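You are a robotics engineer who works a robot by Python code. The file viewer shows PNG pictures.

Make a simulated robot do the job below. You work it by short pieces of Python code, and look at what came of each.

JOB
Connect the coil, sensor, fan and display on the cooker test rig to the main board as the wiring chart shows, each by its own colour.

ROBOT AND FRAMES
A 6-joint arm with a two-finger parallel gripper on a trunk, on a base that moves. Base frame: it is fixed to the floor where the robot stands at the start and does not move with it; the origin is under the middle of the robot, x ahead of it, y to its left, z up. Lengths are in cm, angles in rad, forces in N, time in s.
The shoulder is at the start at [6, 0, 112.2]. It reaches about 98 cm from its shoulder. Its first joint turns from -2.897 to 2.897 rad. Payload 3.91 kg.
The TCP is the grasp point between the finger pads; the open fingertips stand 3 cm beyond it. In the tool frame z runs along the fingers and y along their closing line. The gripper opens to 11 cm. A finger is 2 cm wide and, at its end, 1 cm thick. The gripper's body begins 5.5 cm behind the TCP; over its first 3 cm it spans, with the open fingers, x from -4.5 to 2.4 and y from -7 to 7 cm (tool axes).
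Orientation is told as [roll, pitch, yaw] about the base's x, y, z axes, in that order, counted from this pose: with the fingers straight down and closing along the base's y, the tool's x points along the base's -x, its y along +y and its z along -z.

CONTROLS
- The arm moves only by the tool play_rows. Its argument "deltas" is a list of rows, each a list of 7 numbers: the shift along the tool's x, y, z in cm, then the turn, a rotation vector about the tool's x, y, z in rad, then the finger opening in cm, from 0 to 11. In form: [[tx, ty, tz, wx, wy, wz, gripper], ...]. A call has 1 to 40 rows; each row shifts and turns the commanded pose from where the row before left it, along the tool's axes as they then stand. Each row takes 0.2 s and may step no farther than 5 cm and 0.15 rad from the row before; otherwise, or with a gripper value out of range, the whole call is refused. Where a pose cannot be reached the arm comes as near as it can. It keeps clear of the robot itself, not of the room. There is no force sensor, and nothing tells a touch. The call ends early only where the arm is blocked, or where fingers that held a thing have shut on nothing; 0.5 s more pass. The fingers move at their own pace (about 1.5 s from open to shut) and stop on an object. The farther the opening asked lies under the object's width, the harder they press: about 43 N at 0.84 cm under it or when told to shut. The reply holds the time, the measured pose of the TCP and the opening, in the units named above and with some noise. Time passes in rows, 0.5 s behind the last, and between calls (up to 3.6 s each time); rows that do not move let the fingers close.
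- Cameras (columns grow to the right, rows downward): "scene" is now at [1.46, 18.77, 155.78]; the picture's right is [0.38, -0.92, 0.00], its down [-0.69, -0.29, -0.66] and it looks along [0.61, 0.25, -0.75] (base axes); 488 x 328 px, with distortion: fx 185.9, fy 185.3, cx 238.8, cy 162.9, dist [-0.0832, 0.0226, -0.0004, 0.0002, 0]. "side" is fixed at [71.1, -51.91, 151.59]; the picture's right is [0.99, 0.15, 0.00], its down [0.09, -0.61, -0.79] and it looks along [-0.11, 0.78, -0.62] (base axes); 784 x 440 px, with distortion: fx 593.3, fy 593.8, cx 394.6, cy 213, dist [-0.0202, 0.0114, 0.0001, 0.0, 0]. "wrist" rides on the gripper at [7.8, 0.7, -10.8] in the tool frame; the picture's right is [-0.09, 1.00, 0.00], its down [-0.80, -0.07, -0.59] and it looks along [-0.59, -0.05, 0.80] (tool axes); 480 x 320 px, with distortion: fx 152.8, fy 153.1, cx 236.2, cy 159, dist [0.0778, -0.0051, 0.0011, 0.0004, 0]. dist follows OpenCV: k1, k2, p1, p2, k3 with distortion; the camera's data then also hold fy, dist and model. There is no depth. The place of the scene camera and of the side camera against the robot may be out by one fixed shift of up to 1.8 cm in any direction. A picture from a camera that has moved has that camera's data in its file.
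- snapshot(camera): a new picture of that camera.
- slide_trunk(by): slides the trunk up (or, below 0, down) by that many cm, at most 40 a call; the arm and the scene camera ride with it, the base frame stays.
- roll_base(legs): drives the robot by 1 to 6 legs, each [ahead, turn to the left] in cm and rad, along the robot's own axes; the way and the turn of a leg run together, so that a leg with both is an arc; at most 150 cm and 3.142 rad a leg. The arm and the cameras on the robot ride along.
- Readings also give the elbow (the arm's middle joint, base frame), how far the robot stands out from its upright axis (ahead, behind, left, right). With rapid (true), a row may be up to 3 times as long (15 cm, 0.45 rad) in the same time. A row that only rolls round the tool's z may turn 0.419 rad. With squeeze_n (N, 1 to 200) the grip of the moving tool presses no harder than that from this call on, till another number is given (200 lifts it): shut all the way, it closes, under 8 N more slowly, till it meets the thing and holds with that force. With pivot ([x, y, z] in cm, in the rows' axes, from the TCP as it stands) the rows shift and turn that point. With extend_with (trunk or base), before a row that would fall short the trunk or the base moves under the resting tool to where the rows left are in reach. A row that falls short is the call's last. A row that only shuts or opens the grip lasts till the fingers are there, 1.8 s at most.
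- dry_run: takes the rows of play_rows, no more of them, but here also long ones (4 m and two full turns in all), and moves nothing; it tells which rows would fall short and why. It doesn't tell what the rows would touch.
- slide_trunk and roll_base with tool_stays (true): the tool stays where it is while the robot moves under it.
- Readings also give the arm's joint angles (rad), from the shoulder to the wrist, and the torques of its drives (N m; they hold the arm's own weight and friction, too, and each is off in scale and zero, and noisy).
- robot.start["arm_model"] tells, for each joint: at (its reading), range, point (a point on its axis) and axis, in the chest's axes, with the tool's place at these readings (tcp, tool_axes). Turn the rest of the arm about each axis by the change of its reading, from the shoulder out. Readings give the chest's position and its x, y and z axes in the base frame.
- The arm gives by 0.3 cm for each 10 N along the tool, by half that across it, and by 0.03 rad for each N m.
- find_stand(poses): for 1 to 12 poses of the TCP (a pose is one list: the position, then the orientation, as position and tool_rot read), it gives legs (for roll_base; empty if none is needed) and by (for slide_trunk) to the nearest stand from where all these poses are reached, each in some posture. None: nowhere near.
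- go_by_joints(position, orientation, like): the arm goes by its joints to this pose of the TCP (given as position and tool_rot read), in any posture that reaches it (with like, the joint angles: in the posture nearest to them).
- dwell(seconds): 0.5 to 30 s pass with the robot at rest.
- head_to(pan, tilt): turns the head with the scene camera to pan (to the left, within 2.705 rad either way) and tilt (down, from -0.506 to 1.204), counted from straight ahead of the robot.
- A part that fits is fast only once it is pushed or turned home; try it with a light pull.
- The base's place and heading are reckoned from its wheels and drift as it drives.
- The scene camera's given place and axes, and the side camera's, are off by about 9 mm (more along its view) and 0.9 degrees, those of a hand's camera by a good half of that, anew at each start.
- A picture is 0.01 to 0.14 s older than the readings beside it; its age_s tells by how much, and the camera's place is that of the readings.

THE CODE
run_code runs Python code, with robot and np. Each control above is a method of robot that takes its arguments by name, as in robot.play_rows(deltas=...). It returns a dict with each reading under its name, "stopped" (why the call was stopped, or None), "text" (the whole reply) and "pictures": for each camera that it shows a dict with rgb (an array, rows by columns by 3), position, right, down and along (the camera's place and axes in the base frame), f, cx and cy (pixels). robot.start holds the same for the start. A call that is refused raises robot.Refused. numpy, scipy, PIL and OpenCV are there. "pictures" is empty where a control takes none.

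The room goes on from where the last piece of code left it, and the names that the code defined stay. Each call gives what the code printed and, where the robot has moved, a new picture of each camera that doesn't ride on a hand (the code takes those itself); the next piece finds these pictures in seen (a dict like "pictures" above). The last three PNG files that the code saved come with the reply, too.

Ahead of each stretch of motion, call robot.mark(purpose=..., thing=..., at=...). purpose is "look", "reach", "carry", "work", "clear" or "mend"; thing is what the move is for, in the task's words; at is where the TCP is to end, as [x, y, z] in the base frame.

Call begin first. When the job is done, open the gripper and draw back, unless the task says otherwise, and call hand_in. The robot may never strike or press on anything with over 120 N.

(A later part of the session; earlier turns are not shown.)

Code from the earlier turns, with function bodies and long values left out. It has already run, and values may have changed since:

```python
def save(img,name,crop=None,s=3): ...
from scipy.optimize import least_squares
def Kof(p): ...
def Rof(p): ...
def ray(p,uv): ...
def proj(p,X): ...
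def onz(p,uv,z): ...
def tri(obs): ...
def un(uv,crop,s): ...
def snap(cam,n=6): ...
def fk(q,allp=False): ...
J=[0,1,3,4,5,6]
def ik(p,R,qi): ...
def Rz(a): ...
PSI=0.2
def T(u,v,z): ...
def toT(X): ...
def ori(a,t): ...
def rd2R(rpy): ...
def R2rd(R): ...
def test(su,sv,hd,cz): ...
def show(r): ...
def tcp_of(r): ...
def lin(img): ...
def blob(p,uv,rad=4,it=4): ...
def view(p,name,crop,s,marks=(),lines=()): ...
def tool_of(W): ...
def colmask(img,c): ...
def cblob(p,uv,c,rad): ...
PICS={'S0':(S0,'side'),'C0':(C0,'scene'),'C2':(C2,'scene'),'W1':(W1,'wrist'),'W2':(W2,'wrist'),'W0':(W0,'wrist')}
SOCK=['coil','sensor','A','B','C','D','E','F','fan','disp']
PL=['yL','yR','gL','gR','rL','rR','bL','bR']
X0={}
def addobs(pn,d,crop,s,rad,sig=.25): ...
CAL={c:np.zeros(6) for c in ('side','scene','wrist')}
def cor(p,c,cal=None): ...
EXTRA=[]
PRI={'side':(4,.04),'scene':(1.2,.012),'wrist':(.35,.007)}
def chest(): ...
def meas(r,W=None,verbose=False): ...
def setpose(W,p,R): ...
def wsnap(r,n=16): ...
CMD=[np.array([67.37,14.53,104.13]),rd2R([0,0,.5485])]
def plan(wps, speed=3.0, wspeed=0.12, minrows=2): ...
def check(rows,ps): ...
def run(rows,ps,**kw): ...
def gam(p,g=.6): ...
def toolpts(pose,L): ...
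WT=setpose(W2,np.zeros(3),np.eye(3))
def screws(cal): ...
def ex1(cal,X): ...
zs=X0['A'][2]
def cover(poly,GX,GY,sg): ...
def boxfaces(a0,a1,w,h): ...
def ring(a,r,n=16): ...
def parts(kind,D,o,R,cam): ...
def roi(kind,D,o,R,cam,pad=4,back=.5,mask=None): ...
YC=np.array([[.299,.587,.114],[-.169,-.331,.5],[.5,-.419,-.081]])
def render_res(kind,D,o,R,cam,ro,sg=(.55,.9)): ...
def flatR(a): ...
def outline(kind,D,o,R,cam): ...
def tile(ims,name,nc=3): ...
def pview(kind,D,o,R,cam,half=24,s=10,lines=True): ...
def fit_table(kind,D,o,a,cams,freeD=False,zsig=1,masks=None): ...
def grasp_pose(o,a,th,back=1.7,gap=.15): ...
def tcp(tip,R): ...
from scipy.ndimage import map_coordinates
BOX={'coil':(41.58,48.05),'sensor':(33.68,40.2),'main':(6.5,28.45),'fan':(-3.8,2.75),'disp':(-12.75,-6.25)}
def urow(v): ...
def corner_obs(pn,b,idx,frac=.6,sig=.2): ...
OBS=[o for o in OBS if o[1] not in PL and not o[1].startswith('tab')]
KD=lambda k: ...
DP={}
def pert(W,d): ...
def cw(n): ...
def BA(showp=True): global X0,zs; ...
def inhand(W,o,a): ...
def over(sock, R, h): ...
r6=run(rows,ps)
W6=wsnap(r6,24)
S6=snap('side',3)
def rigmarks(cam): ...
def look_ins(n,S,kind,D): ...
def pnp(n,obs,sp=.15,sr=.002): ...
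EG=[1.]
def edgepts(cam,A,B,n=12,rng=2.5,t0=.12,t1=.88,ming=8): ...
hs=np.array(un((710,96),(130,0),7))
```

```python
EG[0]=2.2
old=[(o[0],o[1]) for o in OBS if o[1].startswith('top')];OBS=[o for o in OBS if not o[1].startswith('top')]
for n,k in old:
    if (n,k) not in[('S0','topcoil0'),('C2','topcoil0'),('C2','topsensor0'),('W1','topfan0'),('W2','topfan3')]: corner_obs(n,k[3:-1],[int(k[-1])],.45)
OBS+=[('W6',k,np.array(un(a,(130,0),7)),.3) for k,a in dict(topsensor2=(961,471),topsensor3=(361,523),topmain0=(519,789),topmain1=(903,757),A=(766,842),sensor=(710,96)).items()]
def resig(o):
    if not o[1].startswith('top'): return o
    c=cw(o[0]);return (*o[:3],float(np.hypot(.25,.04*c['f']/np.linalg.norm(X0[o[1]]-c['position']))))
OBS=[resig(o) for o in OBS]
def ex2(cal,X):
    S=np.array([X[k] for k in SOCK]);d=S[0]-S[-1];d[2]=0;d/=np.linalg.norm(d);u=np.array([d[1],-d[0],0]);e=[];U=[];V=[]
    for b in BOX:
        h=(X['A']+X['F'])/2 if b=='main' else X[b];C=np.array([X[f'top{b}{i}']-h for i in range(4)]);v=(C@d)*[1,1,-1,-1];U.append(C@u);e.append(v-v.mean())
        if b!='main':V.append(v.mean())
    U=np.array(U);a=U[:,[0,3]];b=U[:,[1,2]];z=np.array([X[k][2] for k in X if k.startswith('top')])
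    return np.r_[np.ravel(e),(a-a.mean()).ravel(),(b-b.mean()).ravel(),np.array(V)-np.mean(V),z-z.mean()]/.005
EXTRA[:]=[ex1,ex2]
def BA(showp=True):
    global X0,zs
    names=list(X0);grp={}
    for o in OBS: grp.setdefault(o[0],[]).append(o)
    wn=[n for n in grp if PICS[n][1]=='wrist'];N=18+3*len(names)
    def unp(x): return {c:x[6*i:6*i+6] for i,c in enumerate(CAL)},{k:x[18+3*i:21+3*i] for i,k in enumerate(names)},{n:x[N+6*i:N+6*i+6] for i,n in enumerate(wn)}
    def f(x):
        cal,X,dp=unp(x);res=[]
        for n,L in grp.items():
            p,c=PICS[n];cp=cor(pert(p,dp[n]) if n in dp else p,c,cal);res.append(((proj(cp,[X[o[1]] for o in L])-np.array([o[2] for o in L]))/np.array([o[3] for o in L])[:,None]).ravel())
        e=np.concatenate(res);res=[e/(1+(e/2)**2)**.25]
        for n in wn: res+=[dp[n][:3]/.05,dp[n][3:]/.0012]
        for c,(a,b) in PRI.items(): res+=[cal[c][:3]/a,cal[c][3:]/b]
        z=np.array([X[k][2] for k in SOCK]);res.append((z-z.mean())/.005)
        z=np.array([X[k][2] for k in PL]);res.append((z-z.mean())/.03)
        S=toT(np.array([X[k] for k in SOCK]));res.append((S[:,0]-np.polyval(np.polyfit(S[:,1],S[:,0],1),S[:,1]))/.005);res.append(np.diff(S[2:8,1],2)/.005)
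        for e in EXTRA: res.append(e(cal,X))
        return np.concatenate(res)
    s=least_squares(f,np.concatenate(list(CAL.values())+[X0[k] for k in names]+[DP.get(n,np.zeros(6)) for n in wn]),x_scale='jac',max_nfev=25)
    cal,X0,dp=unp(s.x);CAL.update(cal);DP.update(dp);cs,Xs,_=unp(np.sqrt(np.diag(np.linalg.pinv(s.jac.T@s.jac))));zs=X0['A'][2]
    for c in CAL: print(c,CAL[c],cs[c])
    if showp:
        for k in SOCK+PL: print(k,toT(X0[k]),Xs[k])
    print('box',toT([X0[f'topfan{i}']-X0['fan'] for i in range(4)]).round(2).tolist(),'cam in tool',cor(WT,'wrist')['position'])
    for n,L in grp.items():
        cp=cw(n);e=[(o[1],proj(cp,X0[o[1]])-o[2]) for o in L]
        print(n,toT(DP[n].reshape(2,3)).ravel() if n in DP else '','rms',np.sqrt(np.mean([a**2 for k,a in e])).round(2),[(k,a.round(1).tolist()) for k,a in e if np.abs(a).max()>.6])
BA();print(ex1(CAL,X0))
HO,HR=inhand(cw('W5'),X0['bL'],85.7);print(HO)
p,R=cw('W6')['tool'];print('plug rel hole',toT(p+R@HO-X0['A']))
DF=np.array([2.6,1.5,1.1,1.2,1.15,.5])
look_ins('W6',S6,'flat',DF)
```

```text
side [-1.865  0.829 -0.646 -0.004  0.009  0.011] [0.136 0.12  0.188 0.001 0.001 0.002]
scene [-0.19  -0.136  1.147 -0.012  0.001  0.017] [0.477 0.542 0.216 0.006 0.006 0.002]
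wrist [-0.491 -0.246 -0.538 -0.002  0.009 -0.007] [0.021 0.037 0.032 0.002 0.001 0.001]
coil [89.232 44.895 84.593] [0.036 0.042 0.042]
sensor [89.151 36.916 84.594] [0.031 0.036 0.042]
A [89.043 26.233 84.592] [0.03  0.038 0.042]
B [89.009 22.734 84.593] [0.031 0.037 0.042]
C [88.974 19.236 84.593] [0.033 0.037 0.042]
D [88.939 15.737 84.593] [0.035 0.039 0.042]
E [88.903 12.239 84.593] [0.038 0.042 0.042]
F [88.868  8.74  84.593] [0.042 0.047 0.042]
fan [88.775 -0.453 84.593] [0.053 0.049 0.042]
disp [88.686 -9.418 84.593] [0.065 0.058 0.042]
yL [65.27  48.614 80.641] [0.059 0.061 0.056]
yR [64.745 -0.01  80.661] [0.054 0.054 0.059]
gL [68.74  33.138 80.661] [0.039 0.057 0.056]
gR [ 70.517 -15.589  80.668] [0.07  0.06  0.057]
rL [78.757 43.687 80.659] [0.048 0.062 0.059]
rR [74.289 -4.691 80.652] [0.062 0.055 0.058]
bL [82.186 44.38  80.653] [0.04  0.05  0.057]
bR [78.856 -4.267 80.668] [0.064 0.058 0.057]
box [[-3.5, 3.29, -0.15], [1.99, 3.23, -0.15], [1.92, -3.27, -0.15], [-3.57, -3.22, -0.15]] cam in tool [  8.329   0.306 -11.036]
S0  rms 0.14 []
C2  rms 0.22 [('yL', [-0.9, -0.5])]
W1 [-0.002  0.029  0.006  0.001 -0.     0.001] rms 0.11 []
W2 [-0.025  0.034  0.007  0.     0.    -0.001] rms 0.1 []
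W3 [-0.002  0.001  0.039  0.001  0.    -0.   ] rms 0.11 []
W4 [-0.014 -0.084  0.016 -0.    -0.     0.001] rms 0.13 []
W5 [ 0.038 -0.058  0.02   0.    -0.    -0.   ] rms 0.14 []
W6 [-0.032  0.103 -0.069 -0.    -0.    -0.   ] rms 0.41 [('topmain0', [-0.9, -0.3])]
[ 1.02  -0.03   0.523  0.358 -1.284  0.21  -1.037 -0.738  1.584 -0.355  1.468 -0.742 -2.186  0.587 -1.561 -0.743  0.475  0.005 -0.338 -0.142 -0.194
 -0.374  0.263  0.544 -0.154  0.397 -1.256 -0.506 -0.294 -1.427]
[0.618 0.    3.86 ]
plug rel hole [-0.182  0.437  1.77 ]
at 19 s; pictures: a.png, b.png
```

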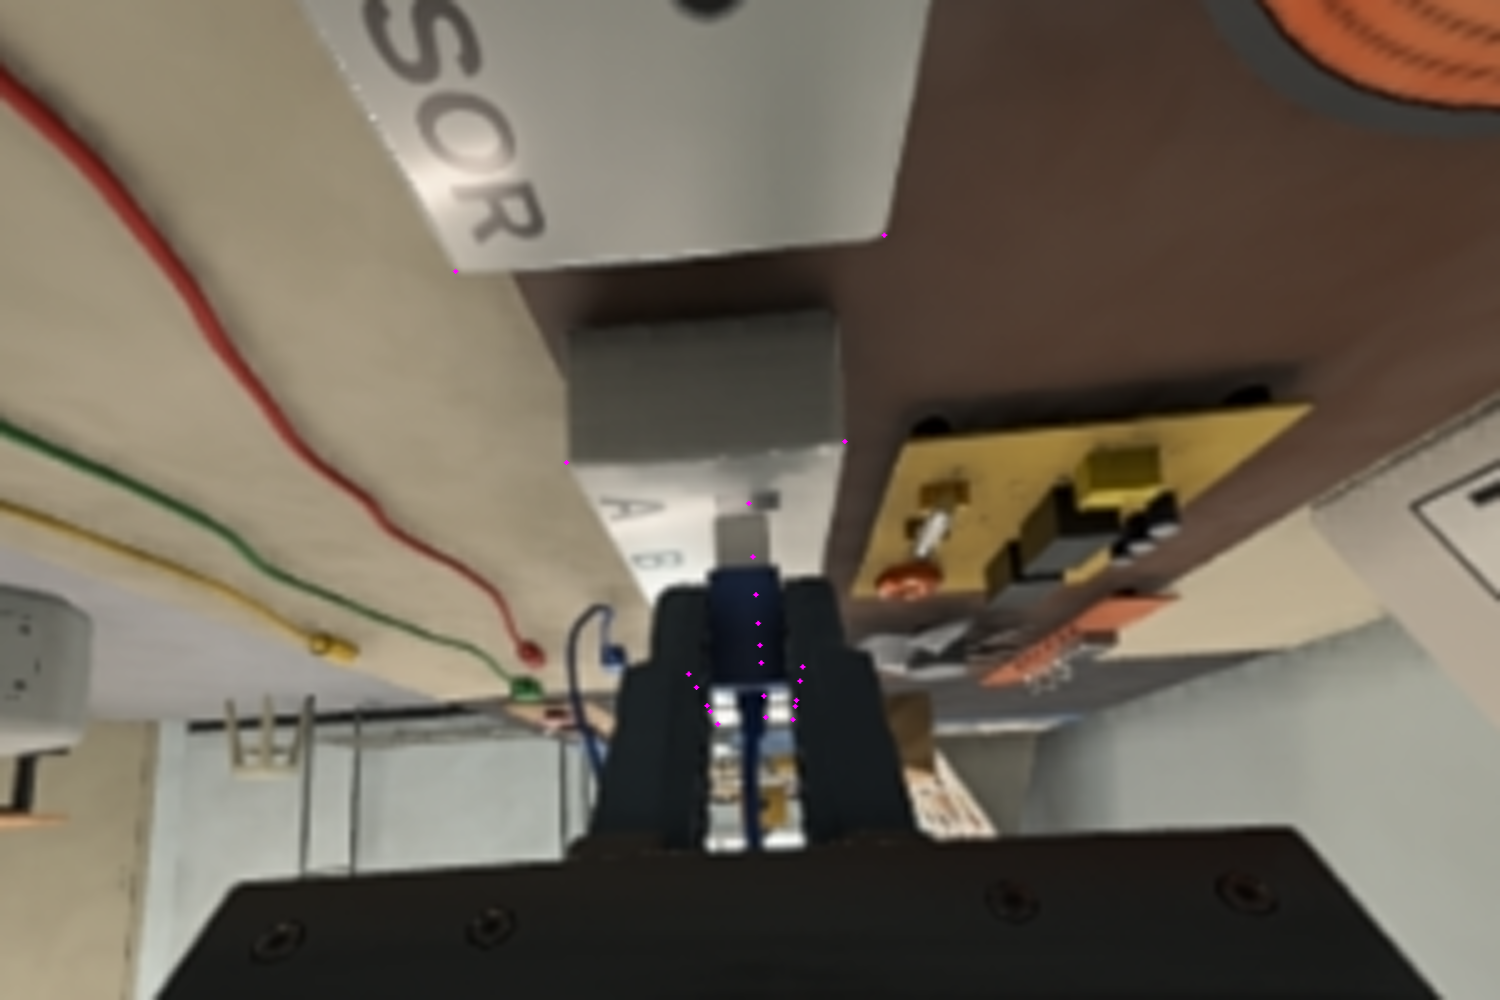

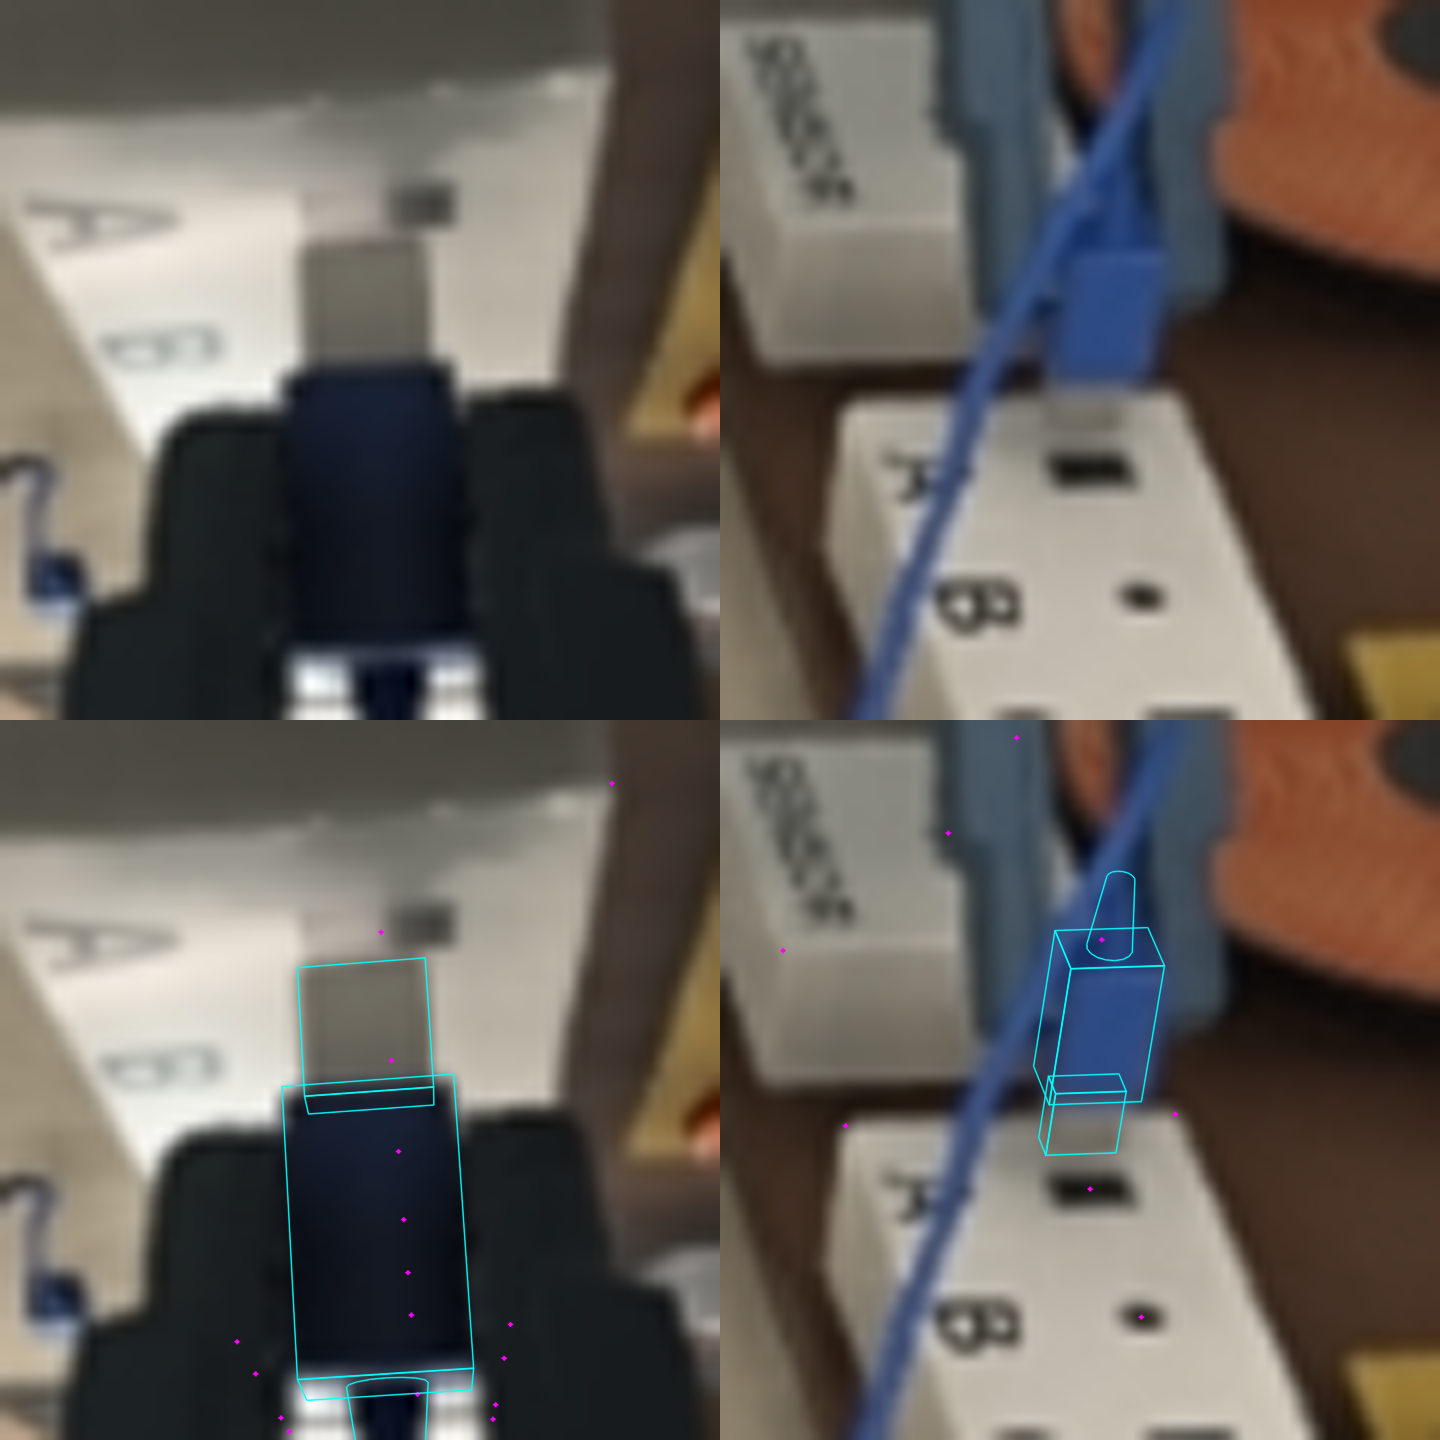

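```python
def force(r,r0):
    # change of contact force at the plug (table axes) from the change of drive torques
    c,hd=chest();q=np.array(r['joint angles']);pt=lambda q:(lambda p,R:Rz(hd)@(p+R@HO))(*fk(q))/100
    Jm=np.array([(pt(q+1e-4*np.eye(7)[i])-pt(q))/1e-4 for i in J]);d=(np.array(r['joint torques'])-r0['joint torques'])[J];w=1/np.array([.4,.4,.3,.08,.08,.05])
    return -toT(np.linalg.lstsq(Jm*w[:,None],d*w,rcond=None)[0])
def tip(): return CMD[0]+3*CMD[1][:,2]
def rel(ds,speed=.3,g=0.,minrows=2):
    return plan([(tip()+T(*d),CMD[1],g) for d in ds],speed=speed,minrows=minrows)
rows,ps=rel([(.11,-.39,-.25),(.11,-.39,-1.25)])
robot.mark(purpose='work',thing='blue plug into main board A',at=list(map(float,ps[-1][0])))
r7=run(rows,ps);print('force',force(r7,r6))
W7=wsnap(r7,24);S7=snap('side',3);PICS['W7']=(W7,'wrist');DP['W7']=DP['W6'].copy()
look_ins('W7',S7,'flat',DF)
```

```text
{'stopped': None, 'time': 20.6, 'position': [81.63, 45.51, 88.72], 'tool_rot': [-0.003, -0.771, -1.377], 'opening': 1.46, 'joint angles': [-0.267, 0.979, 0.0, 1.136, -0.599, 1.548, 2.375], 'joint torques': [-0.79, -21.4, -0.33, -5.43, -0.14, -0.09, 0.07], 'robot x, y, heading': [26.67, 5.93, 0.547], 'chest position': [26.76, 6.17, 100.19]}
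force [-0.538 -0.086  3.131]
   read -cmd [-0.209  0.07   0.19 ] [-0.003  0.002  0.   ]
   fk -cmd [-0.028  0.017  0.212] [-0.001  0.    -0.001]
   cam -cmd [-0.103  0.193  0.168] [-0.004  0.003 -0.004]
at 21 s; pictures: scene, side, a.png, b.png
```

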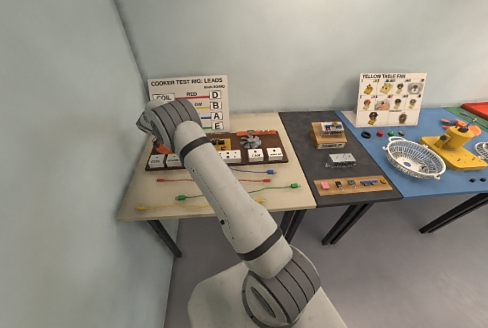

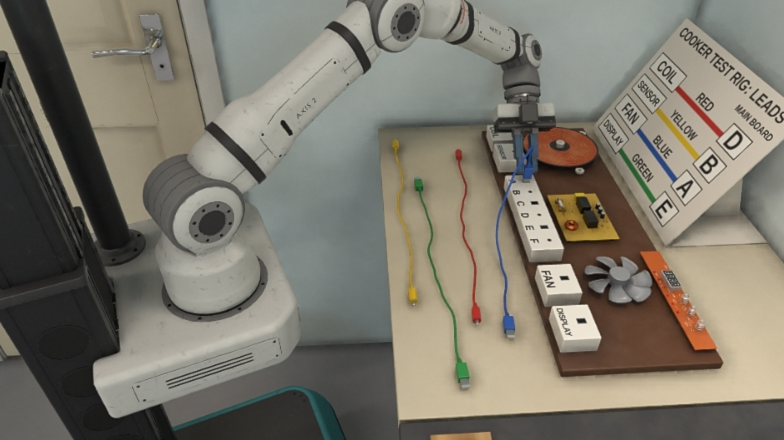

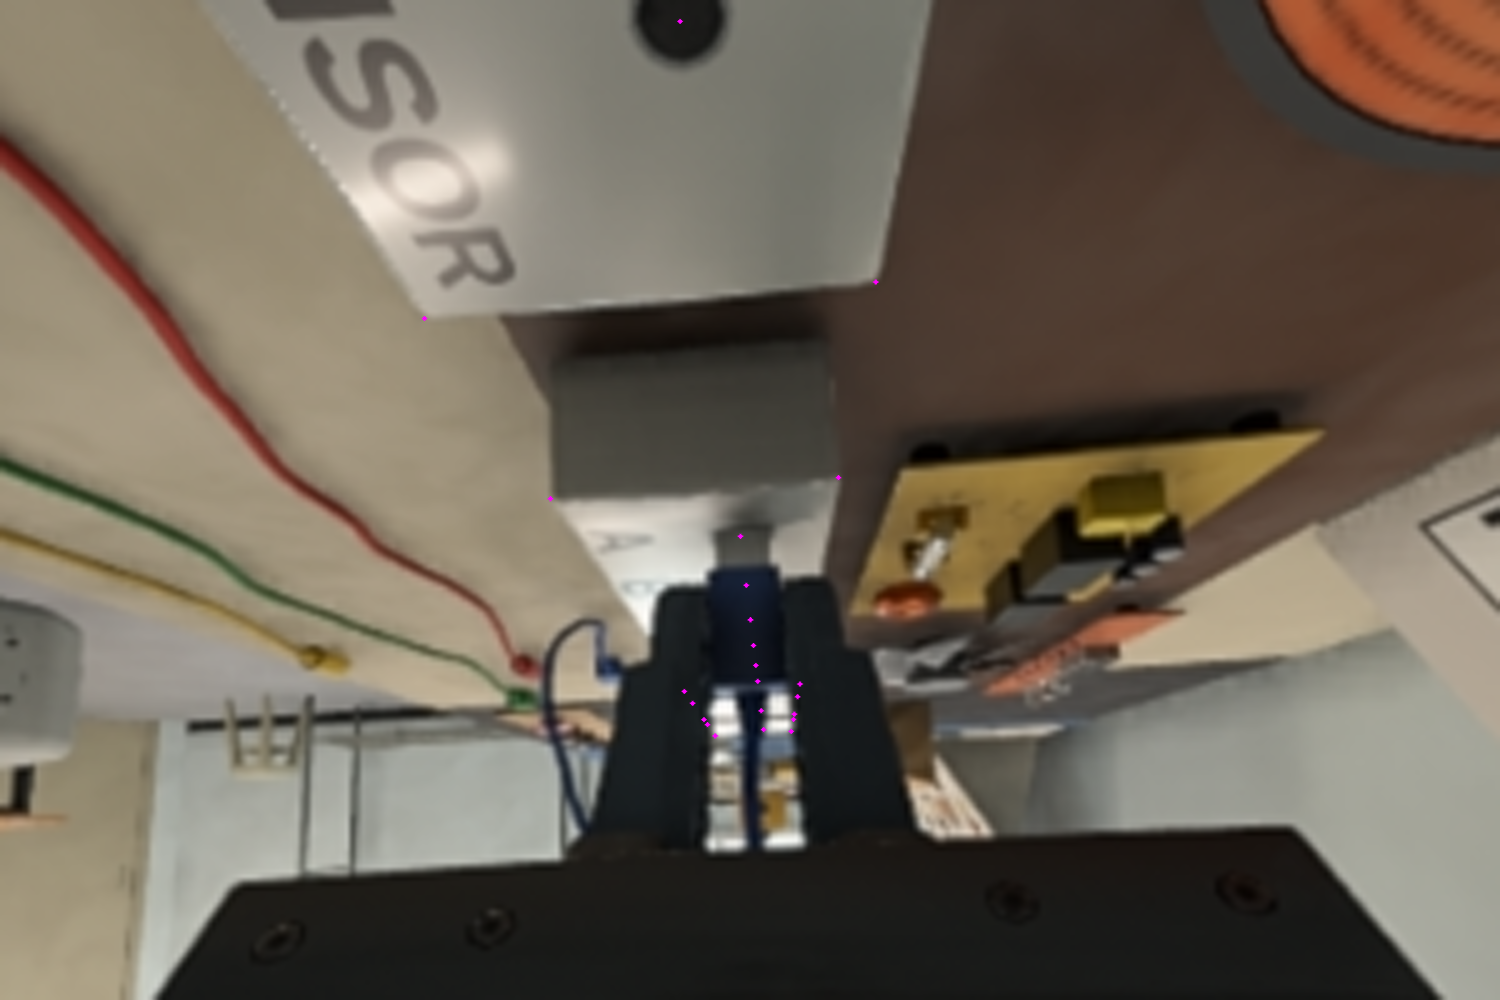

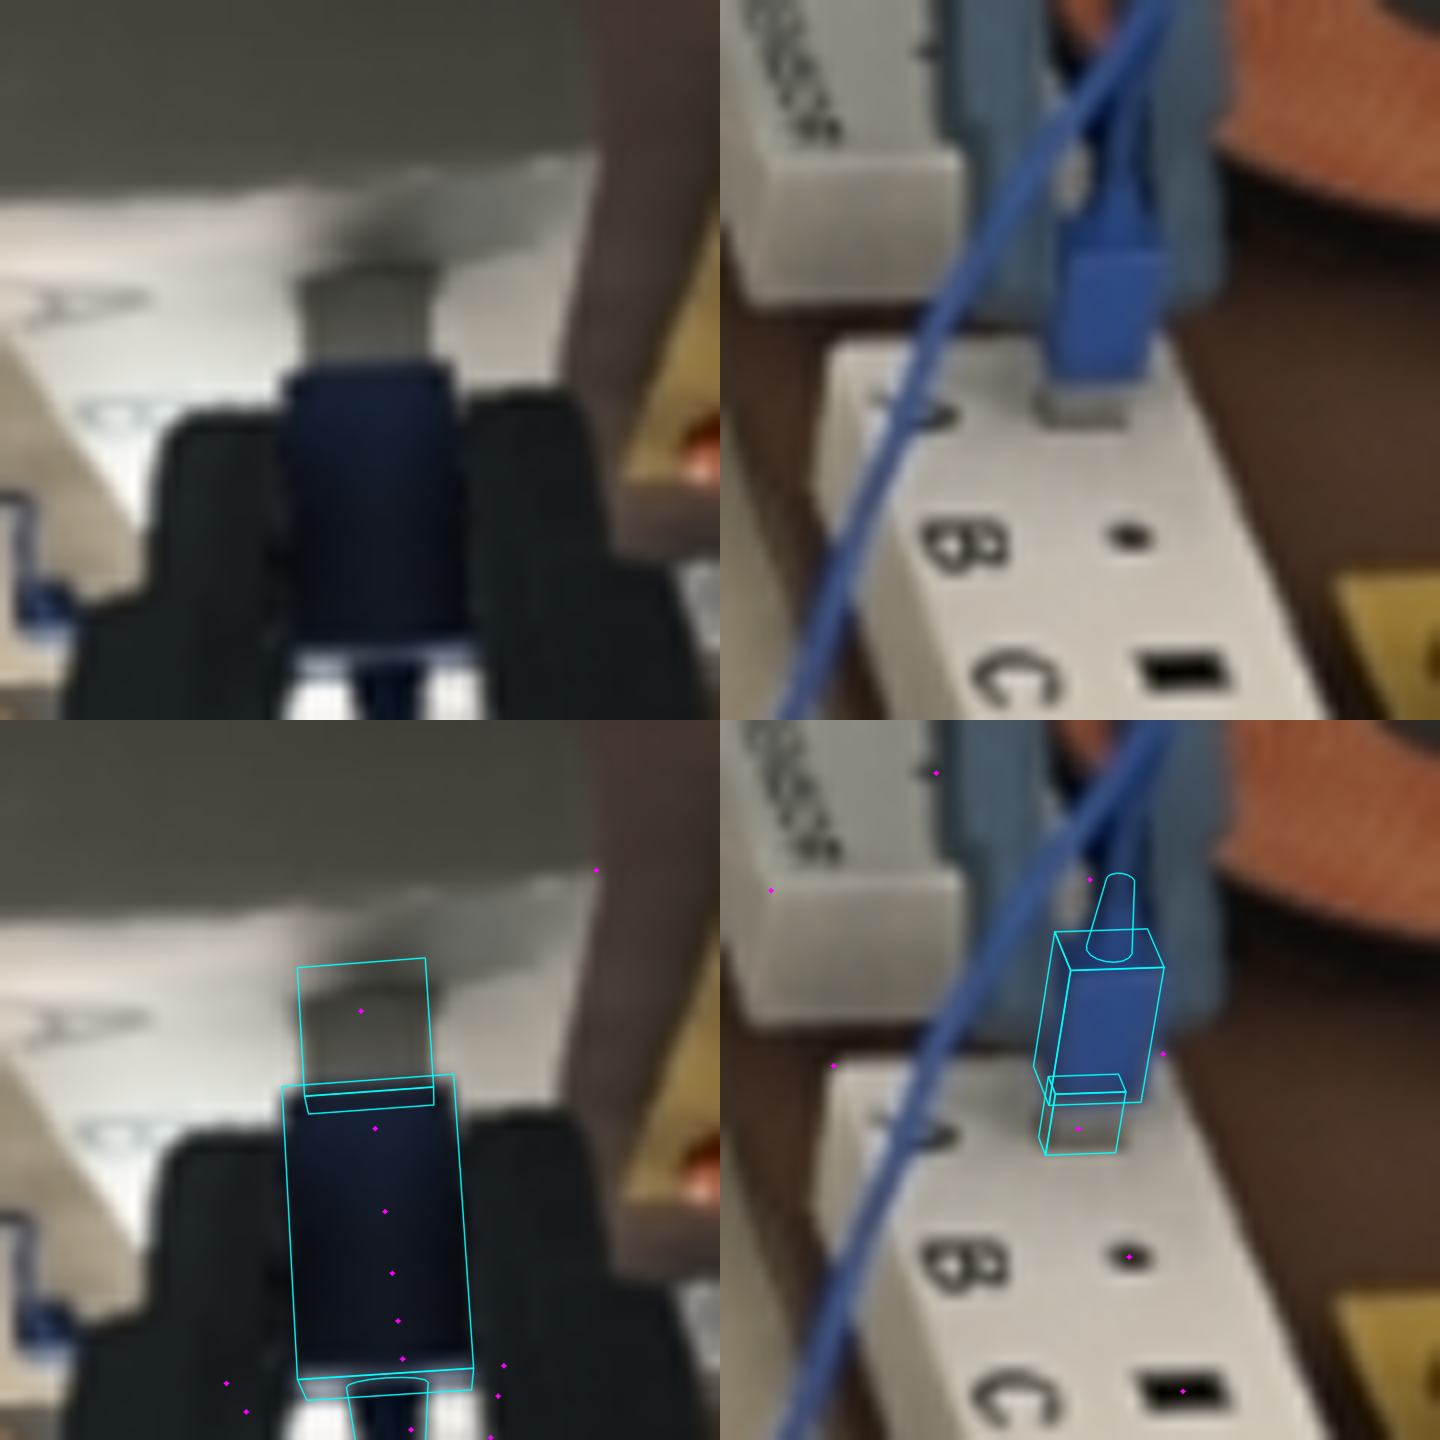

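```python
def status(n,r,r0,sock,kind,D,base):
    W=wsnap(r,16);S=snap('side',3);PICS[n]=(W,'wrist');DP[n]=DP[base].copy();p,R=cw(n)['tool']
    print('force',force(r,r0),'face rel socket',toT(p+R@HO-X0[sock]));look_ins(n,S,kind,D);return W,S
rows,ps=rel([(0,0,-.7)])
robot.mark(purpose='work',thing='blue plug into main board A',at=list(map(float,ps[-1][0])))
r8=run(rows,ps);W8,S8=status('W8',r8,r6,'A','flat',DF,'W6')
```

```text
{'stopped': None, 'time': 21.5, 'position': [81.62, 45.49, 88.43], 'tool_rot': [0.002, -0.776, -1.383], 'opening': 1.46, 'joint angles': [-0.269, 0.986, 0.0, 1.14, -0.604, 1.541, 2.384], 'joint torques': [-1.84, -18.91, -0.57, -4.18, 0.61, -0.36, 0.08], 'robot x, y, heading': [26.67, 5.93, 0.547], 'chest position': [26.75, 6.15, 100.2]}
   read -cmd [-0.223  0.052  0.6  ] [-0.008 -0.001 -0.002]
   fk -cmd [-0.08   0.032  0.368] [-0.006 -0.003  0.   ]
   cam -cmd [-0.137  0.198  0.404] [-0.008 -0.002 -0.002]
force [ 1.012 -0.773  6.868] face rel socket [0.016 0.018 0.437]
at 22 s; pictures: scene, side, a.png, b.png
```

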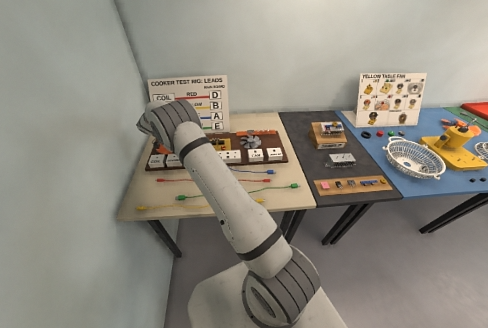

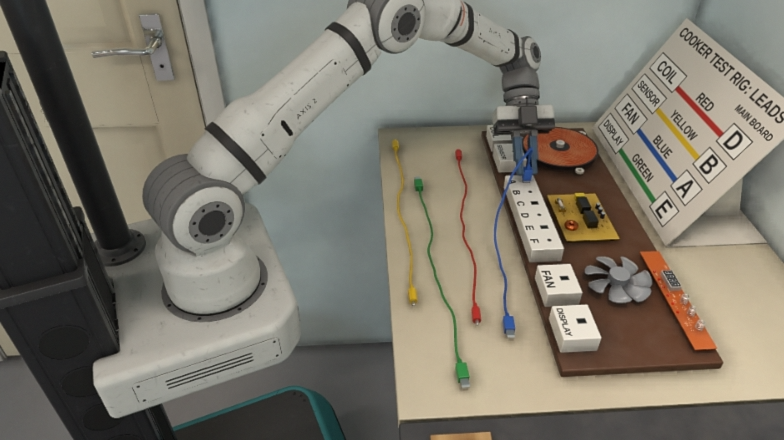

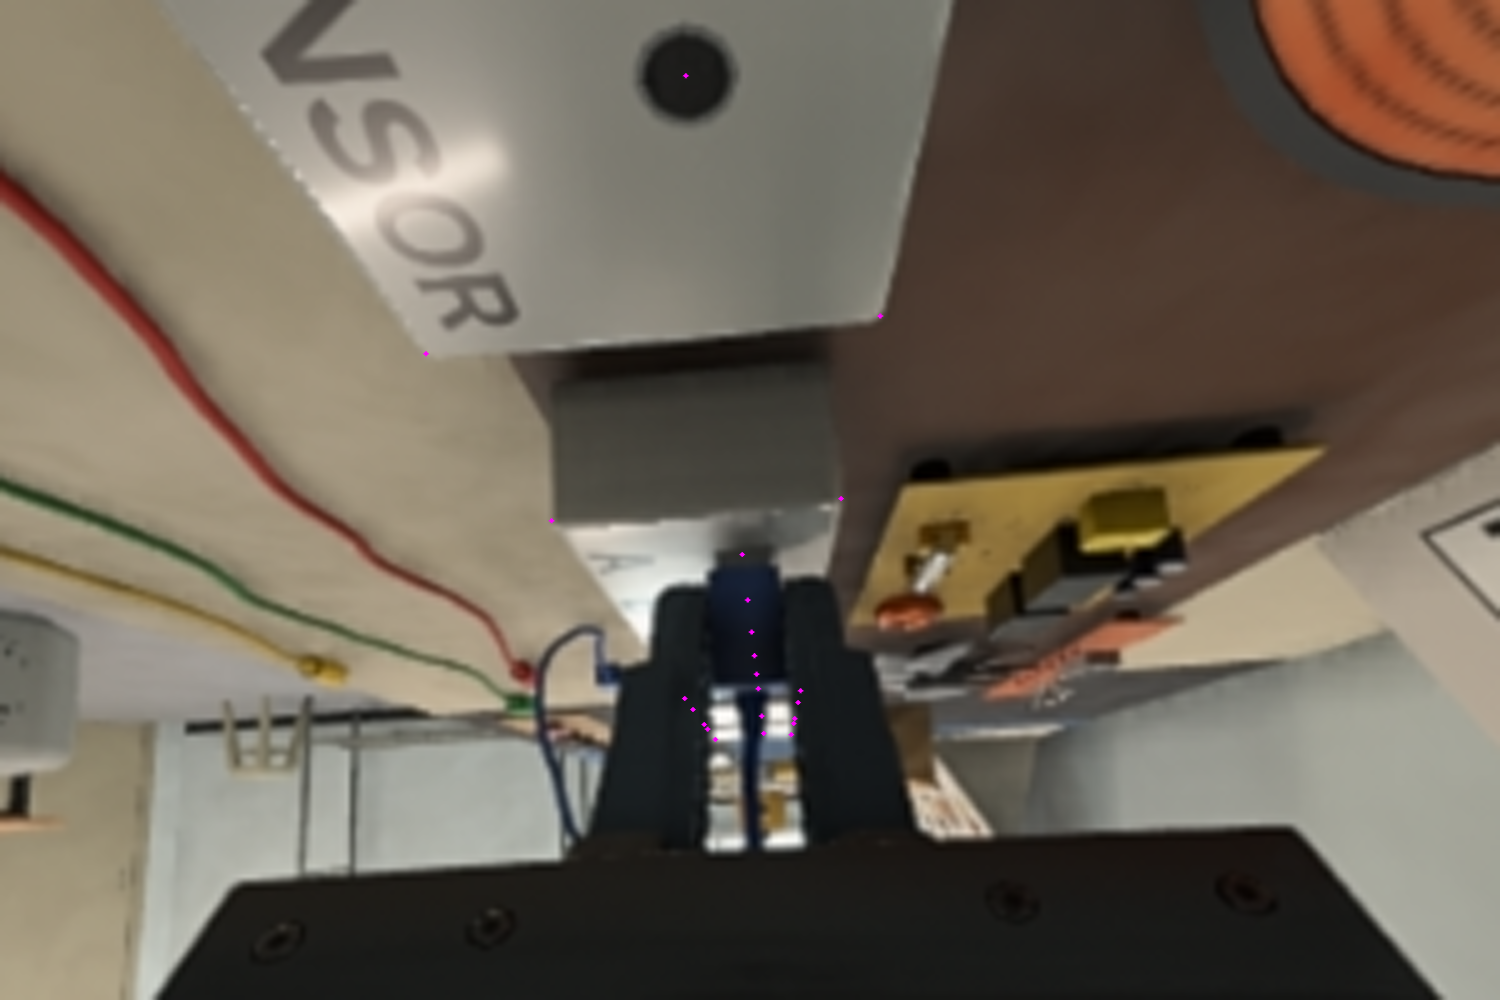

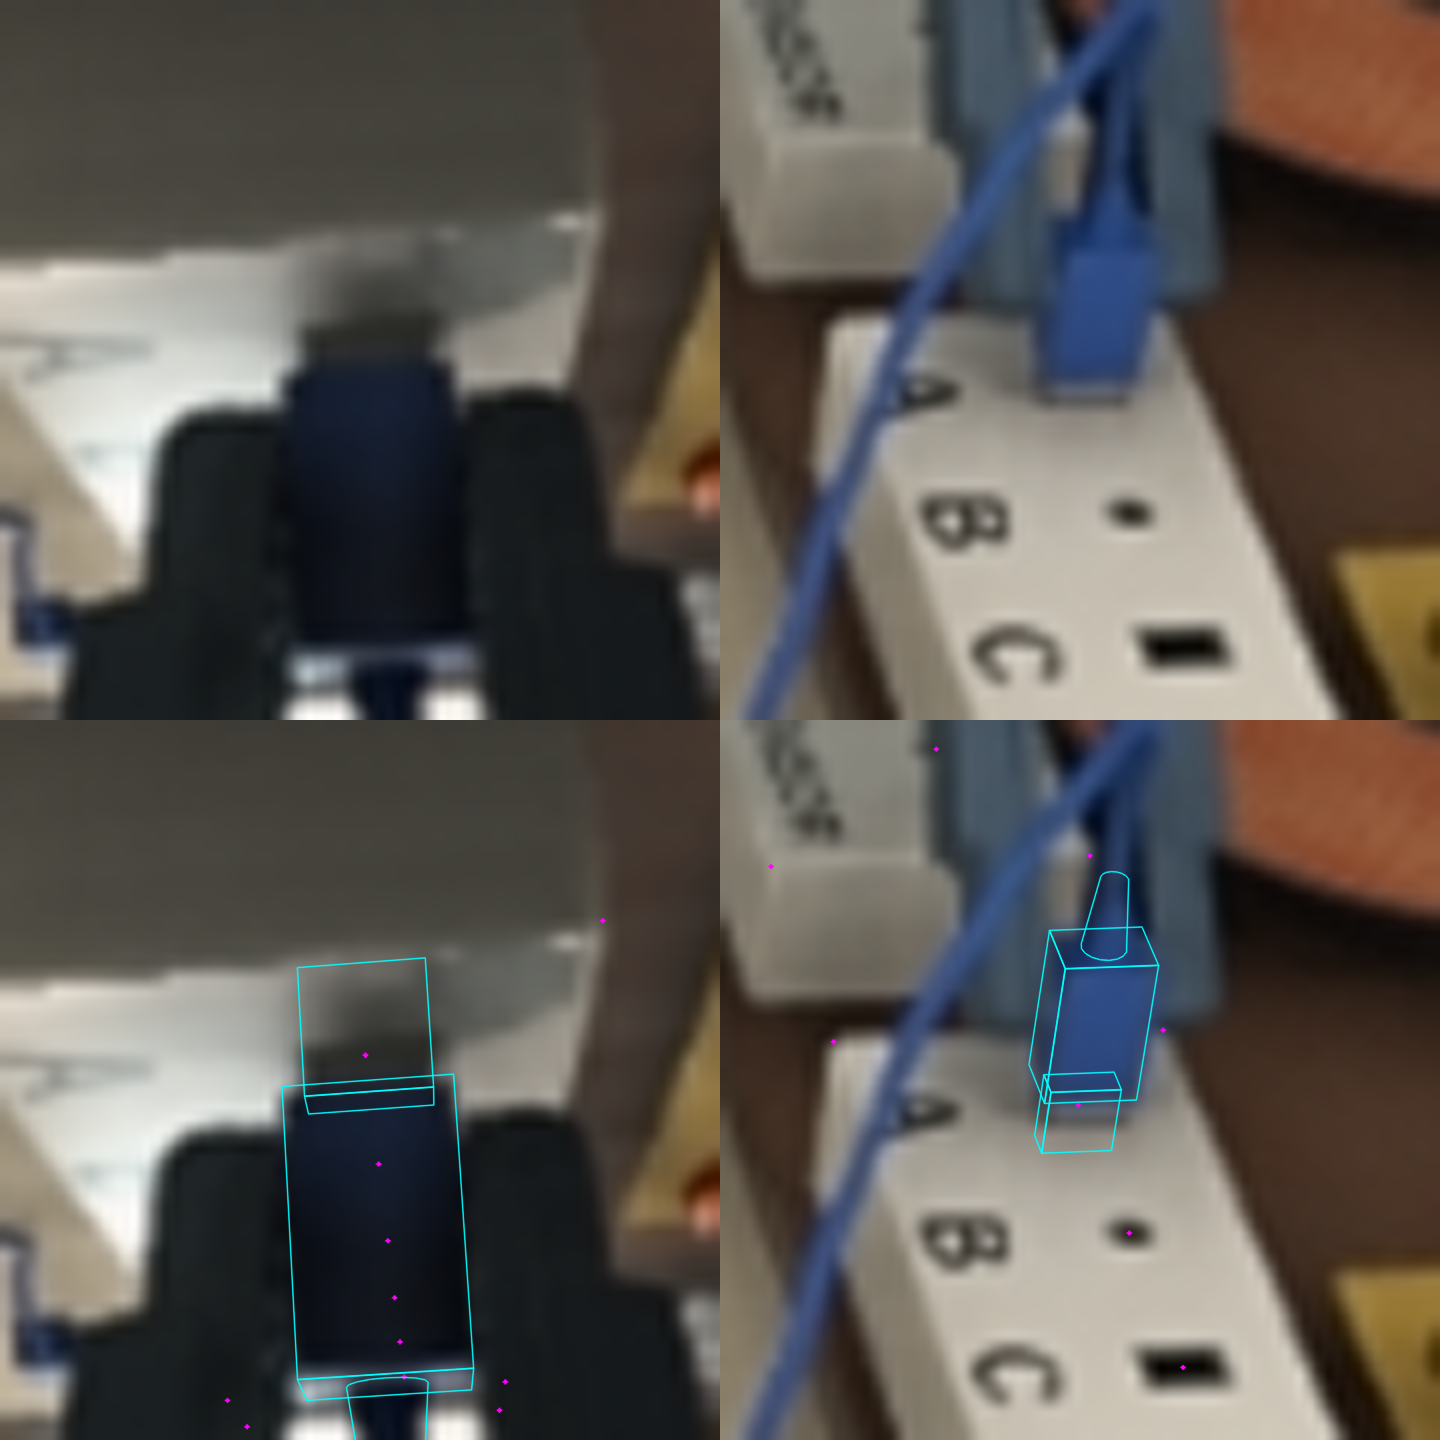

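```python
rows,ps=rel([(0,0,-1.05)])
robot.mark(purpose='work',thing='blue plug into main board A',at=list(map(float,ps[-1][0])))
r9=run(rows,ps);W9,S9=status('W9',r9,r6,'A','flat',DF,'W6')
```

```text
{'stopped': None, 'time': 22.8, 'position': [81.71, 45.44, 87.78], 'tool_rot': [0.005, -0.784, -1.386], 'opening': 1.46, 'joint angles': [-0.269, 1.0, 0.0, 1.131, -0.607, 1.545, 2.389], 'joint torques': [0.14, -12.73, -0.77, -1.99, 1.56, -1.59, 0.06], 'robot x, y, heading': [26.67, 5.93, 0.547], 'chest position': [26.67, 6.13, 100.22]}
   read -cmd [-0.144 -0.015  1.   ] [-0.016 -0.003 -0.003]
   fk -cmd [-0.02   0.021  0.871] [-0.014 -0.002 -0.004]
   cam -cmd [-0.222  0.289  1.01 ] [-0.014 -0.003 -0.004]
force [ 0.165  0.972 17.505] face rel socket [ 0.031 -0.001 -0.093]
at 23 s; pictures: scene, side, a.png, b.png
```

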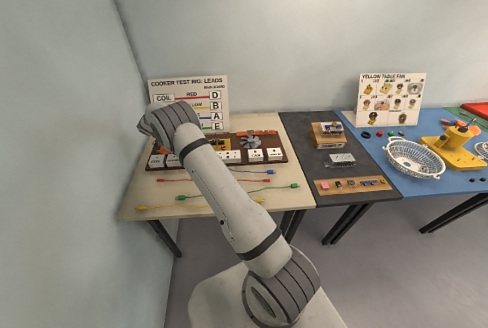

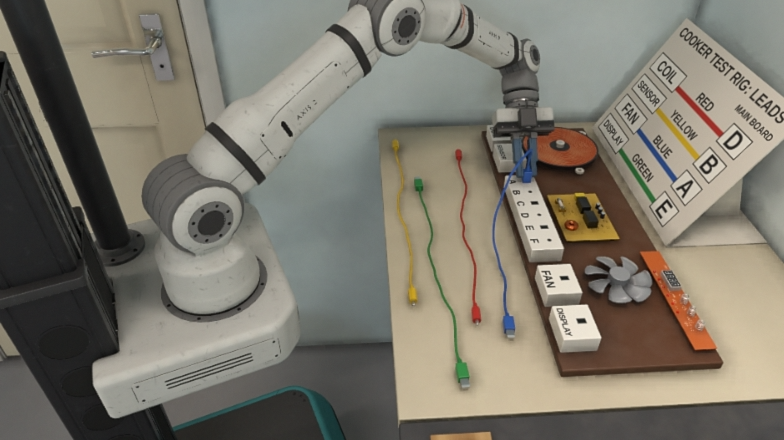

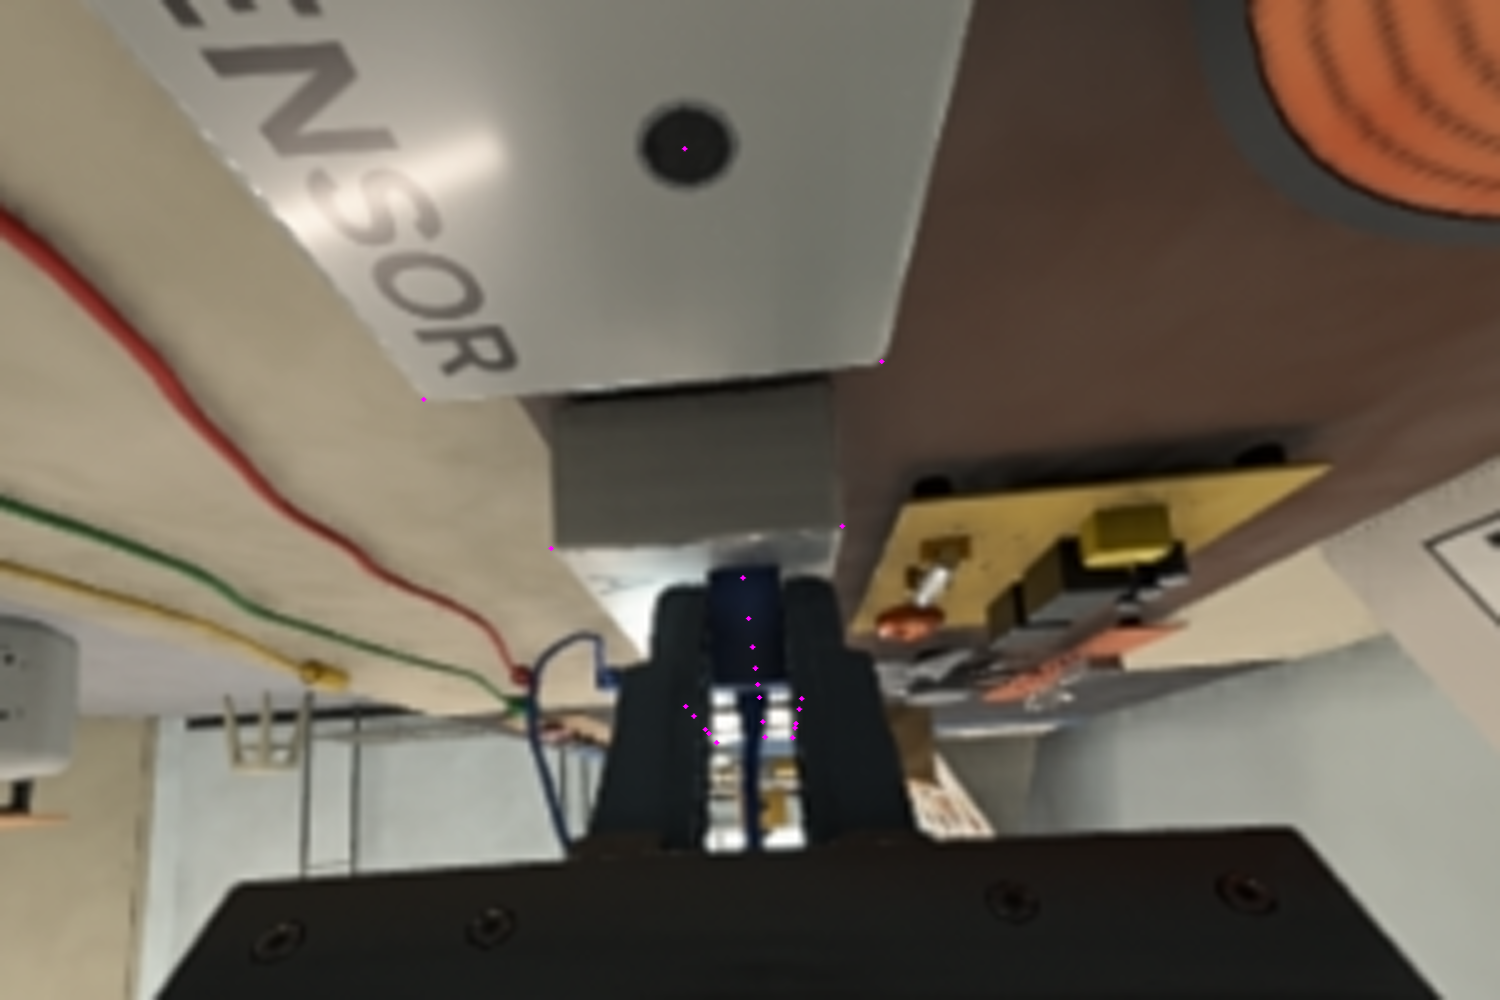

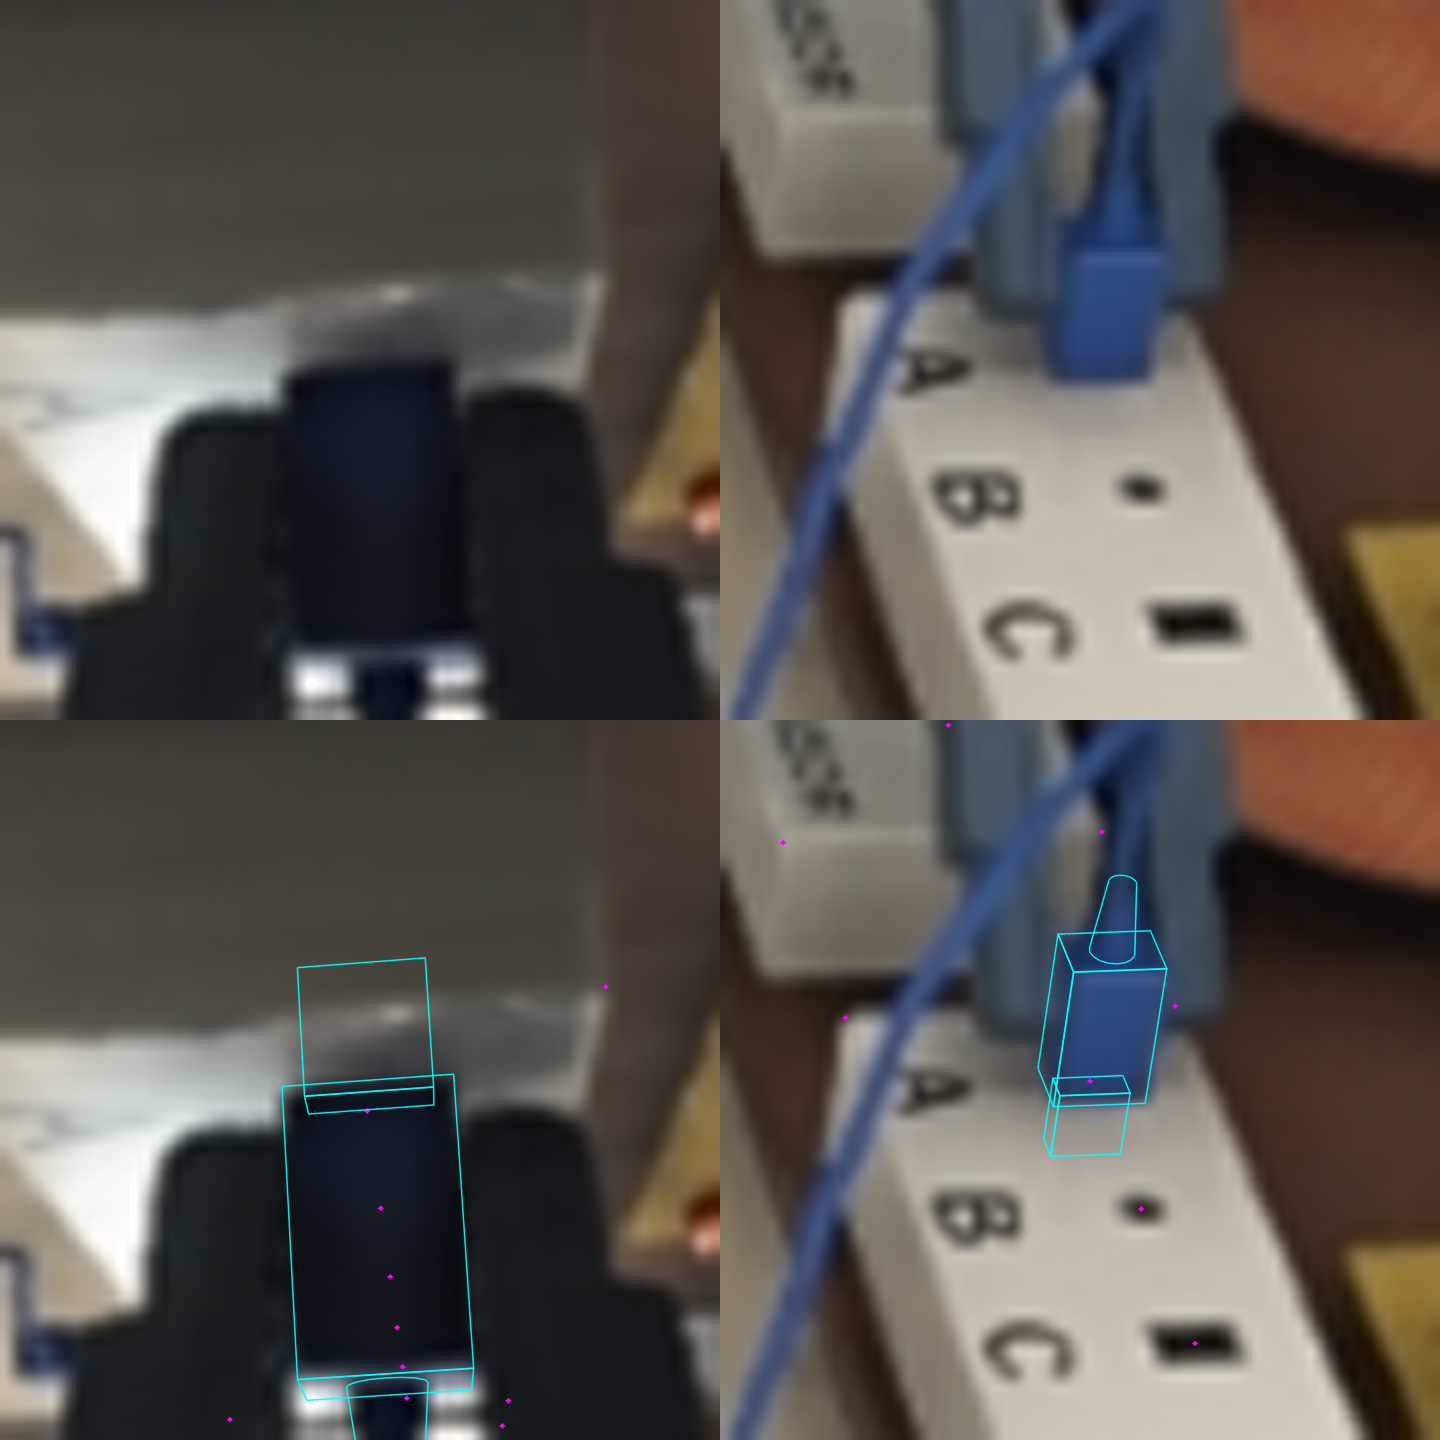

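```python
rows,ps=rel([(0,0,1.33)],speed=.5)
robot.mark(purpose='work',thing='light pull on blue plug in A',at=list(map(float,ps[-1][0])))
r10=run(rows,ps);W10,S10=status('W10',r10,r6,'A','flat',DF,'W6')
for n in('W7','W8','W9','W10'):
    c=cw(n);h=blob(PICS[n][0],proj(c,X0['sensor']),13);k=len(OBS);corner_obs(n,'sensor',[2,3],.45);corner_obs(n,'main',[0,1],.3);ob=[(o[1],o[2],.5) for o in OBS[k:]];del OBS[k:]
    pnp(n,[('sensor',h,.15)]+ob,.12,.0012);p,R=cw(n)['tool'];print(n,toT(p+R@HO-X0['A']))
```

```text
{'stopped': None, 'time': 23.8, 'position': [81.75, 45.39, 87.83], 'tool_rot': [-0.005, -0.766, -1.376], 'opening': 1.46, 'joint angles': [-0.265, 0.988, 0.0, 1.143, -0.597, 1.534, 2.381], 'joint torques': [-0.04, -27.63, -0.63, -7.25, -1.1, 0.87, -0.02], 'robot x, y, heading': [26.67, 5.93, 0.547], 'chest position': [26.84, 6.32, 100.27]}
   read -cmd [-0.115 -0.072 -0.28 ] [0.002 0.004 0.   ]
   fk -cmd [-0.083 -0.1   -0.236] [ 0.001  0.003 -0.002]
   cam -cmd [-0.207  0.126 -0.225] [ 0.001  0.005 -0.002]
force [-0.737 -0.122 -5.744] face rel socket [ 0.008 -0.063 -0.006]
pnp [-0.048  0.021 -0.118] [ 0.001 -0.    -0.001] sd [0.013 0.034 0.039] [('sensor', [0.06, 0.05]), ('topsensor2', [0.14, -0.22]), ('topsensor3', [-1.29, -0.1]), ('topmain0', [-1.33, -0.91]), ('topmain1', [0.08, -0.35])]
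W7 [ 0.018 -0.047  0.808]
pnp [-0.051  0.031 -0.155] [ 0.001 -0.    -0.001] sd [0.013 0.038 0.04 ] [('sensor', [0.06, 0.06]), ('topsensor2', [0.25, -0.31]), ('topsensor3', [-1.39, -0.23]), ('topmain0', [-1.82, -1.1]), ('topmain1', [0.04, -0.34])]
W8 [-0.004 -0.051  0.349]
pnp [-0.063  0.073 -0.083] [ 0.    -0.    -0.001] sd [0.013 0.041 0.038] [('sensor', [0.07, 0.06]), ('topsensor2', [0.19, -0.46]), ('topsensor3', [-1.46, -0.44]), ('topmain0', [-1.13, -0.94]), ('topmain1', [-0.16, 0.2])]
W9 [-0.001 -0.029 -0.109]
pnp [-0.007  0.15  -0.148] [-0.  0.  0.] sd [0.018 0.106 0.108] [('sensor', [-0.0, -0.01])]
W10 [ 0.034 -0.016 -0.086]
at 24 s; pictures: scene, side, a.png, b.png
```

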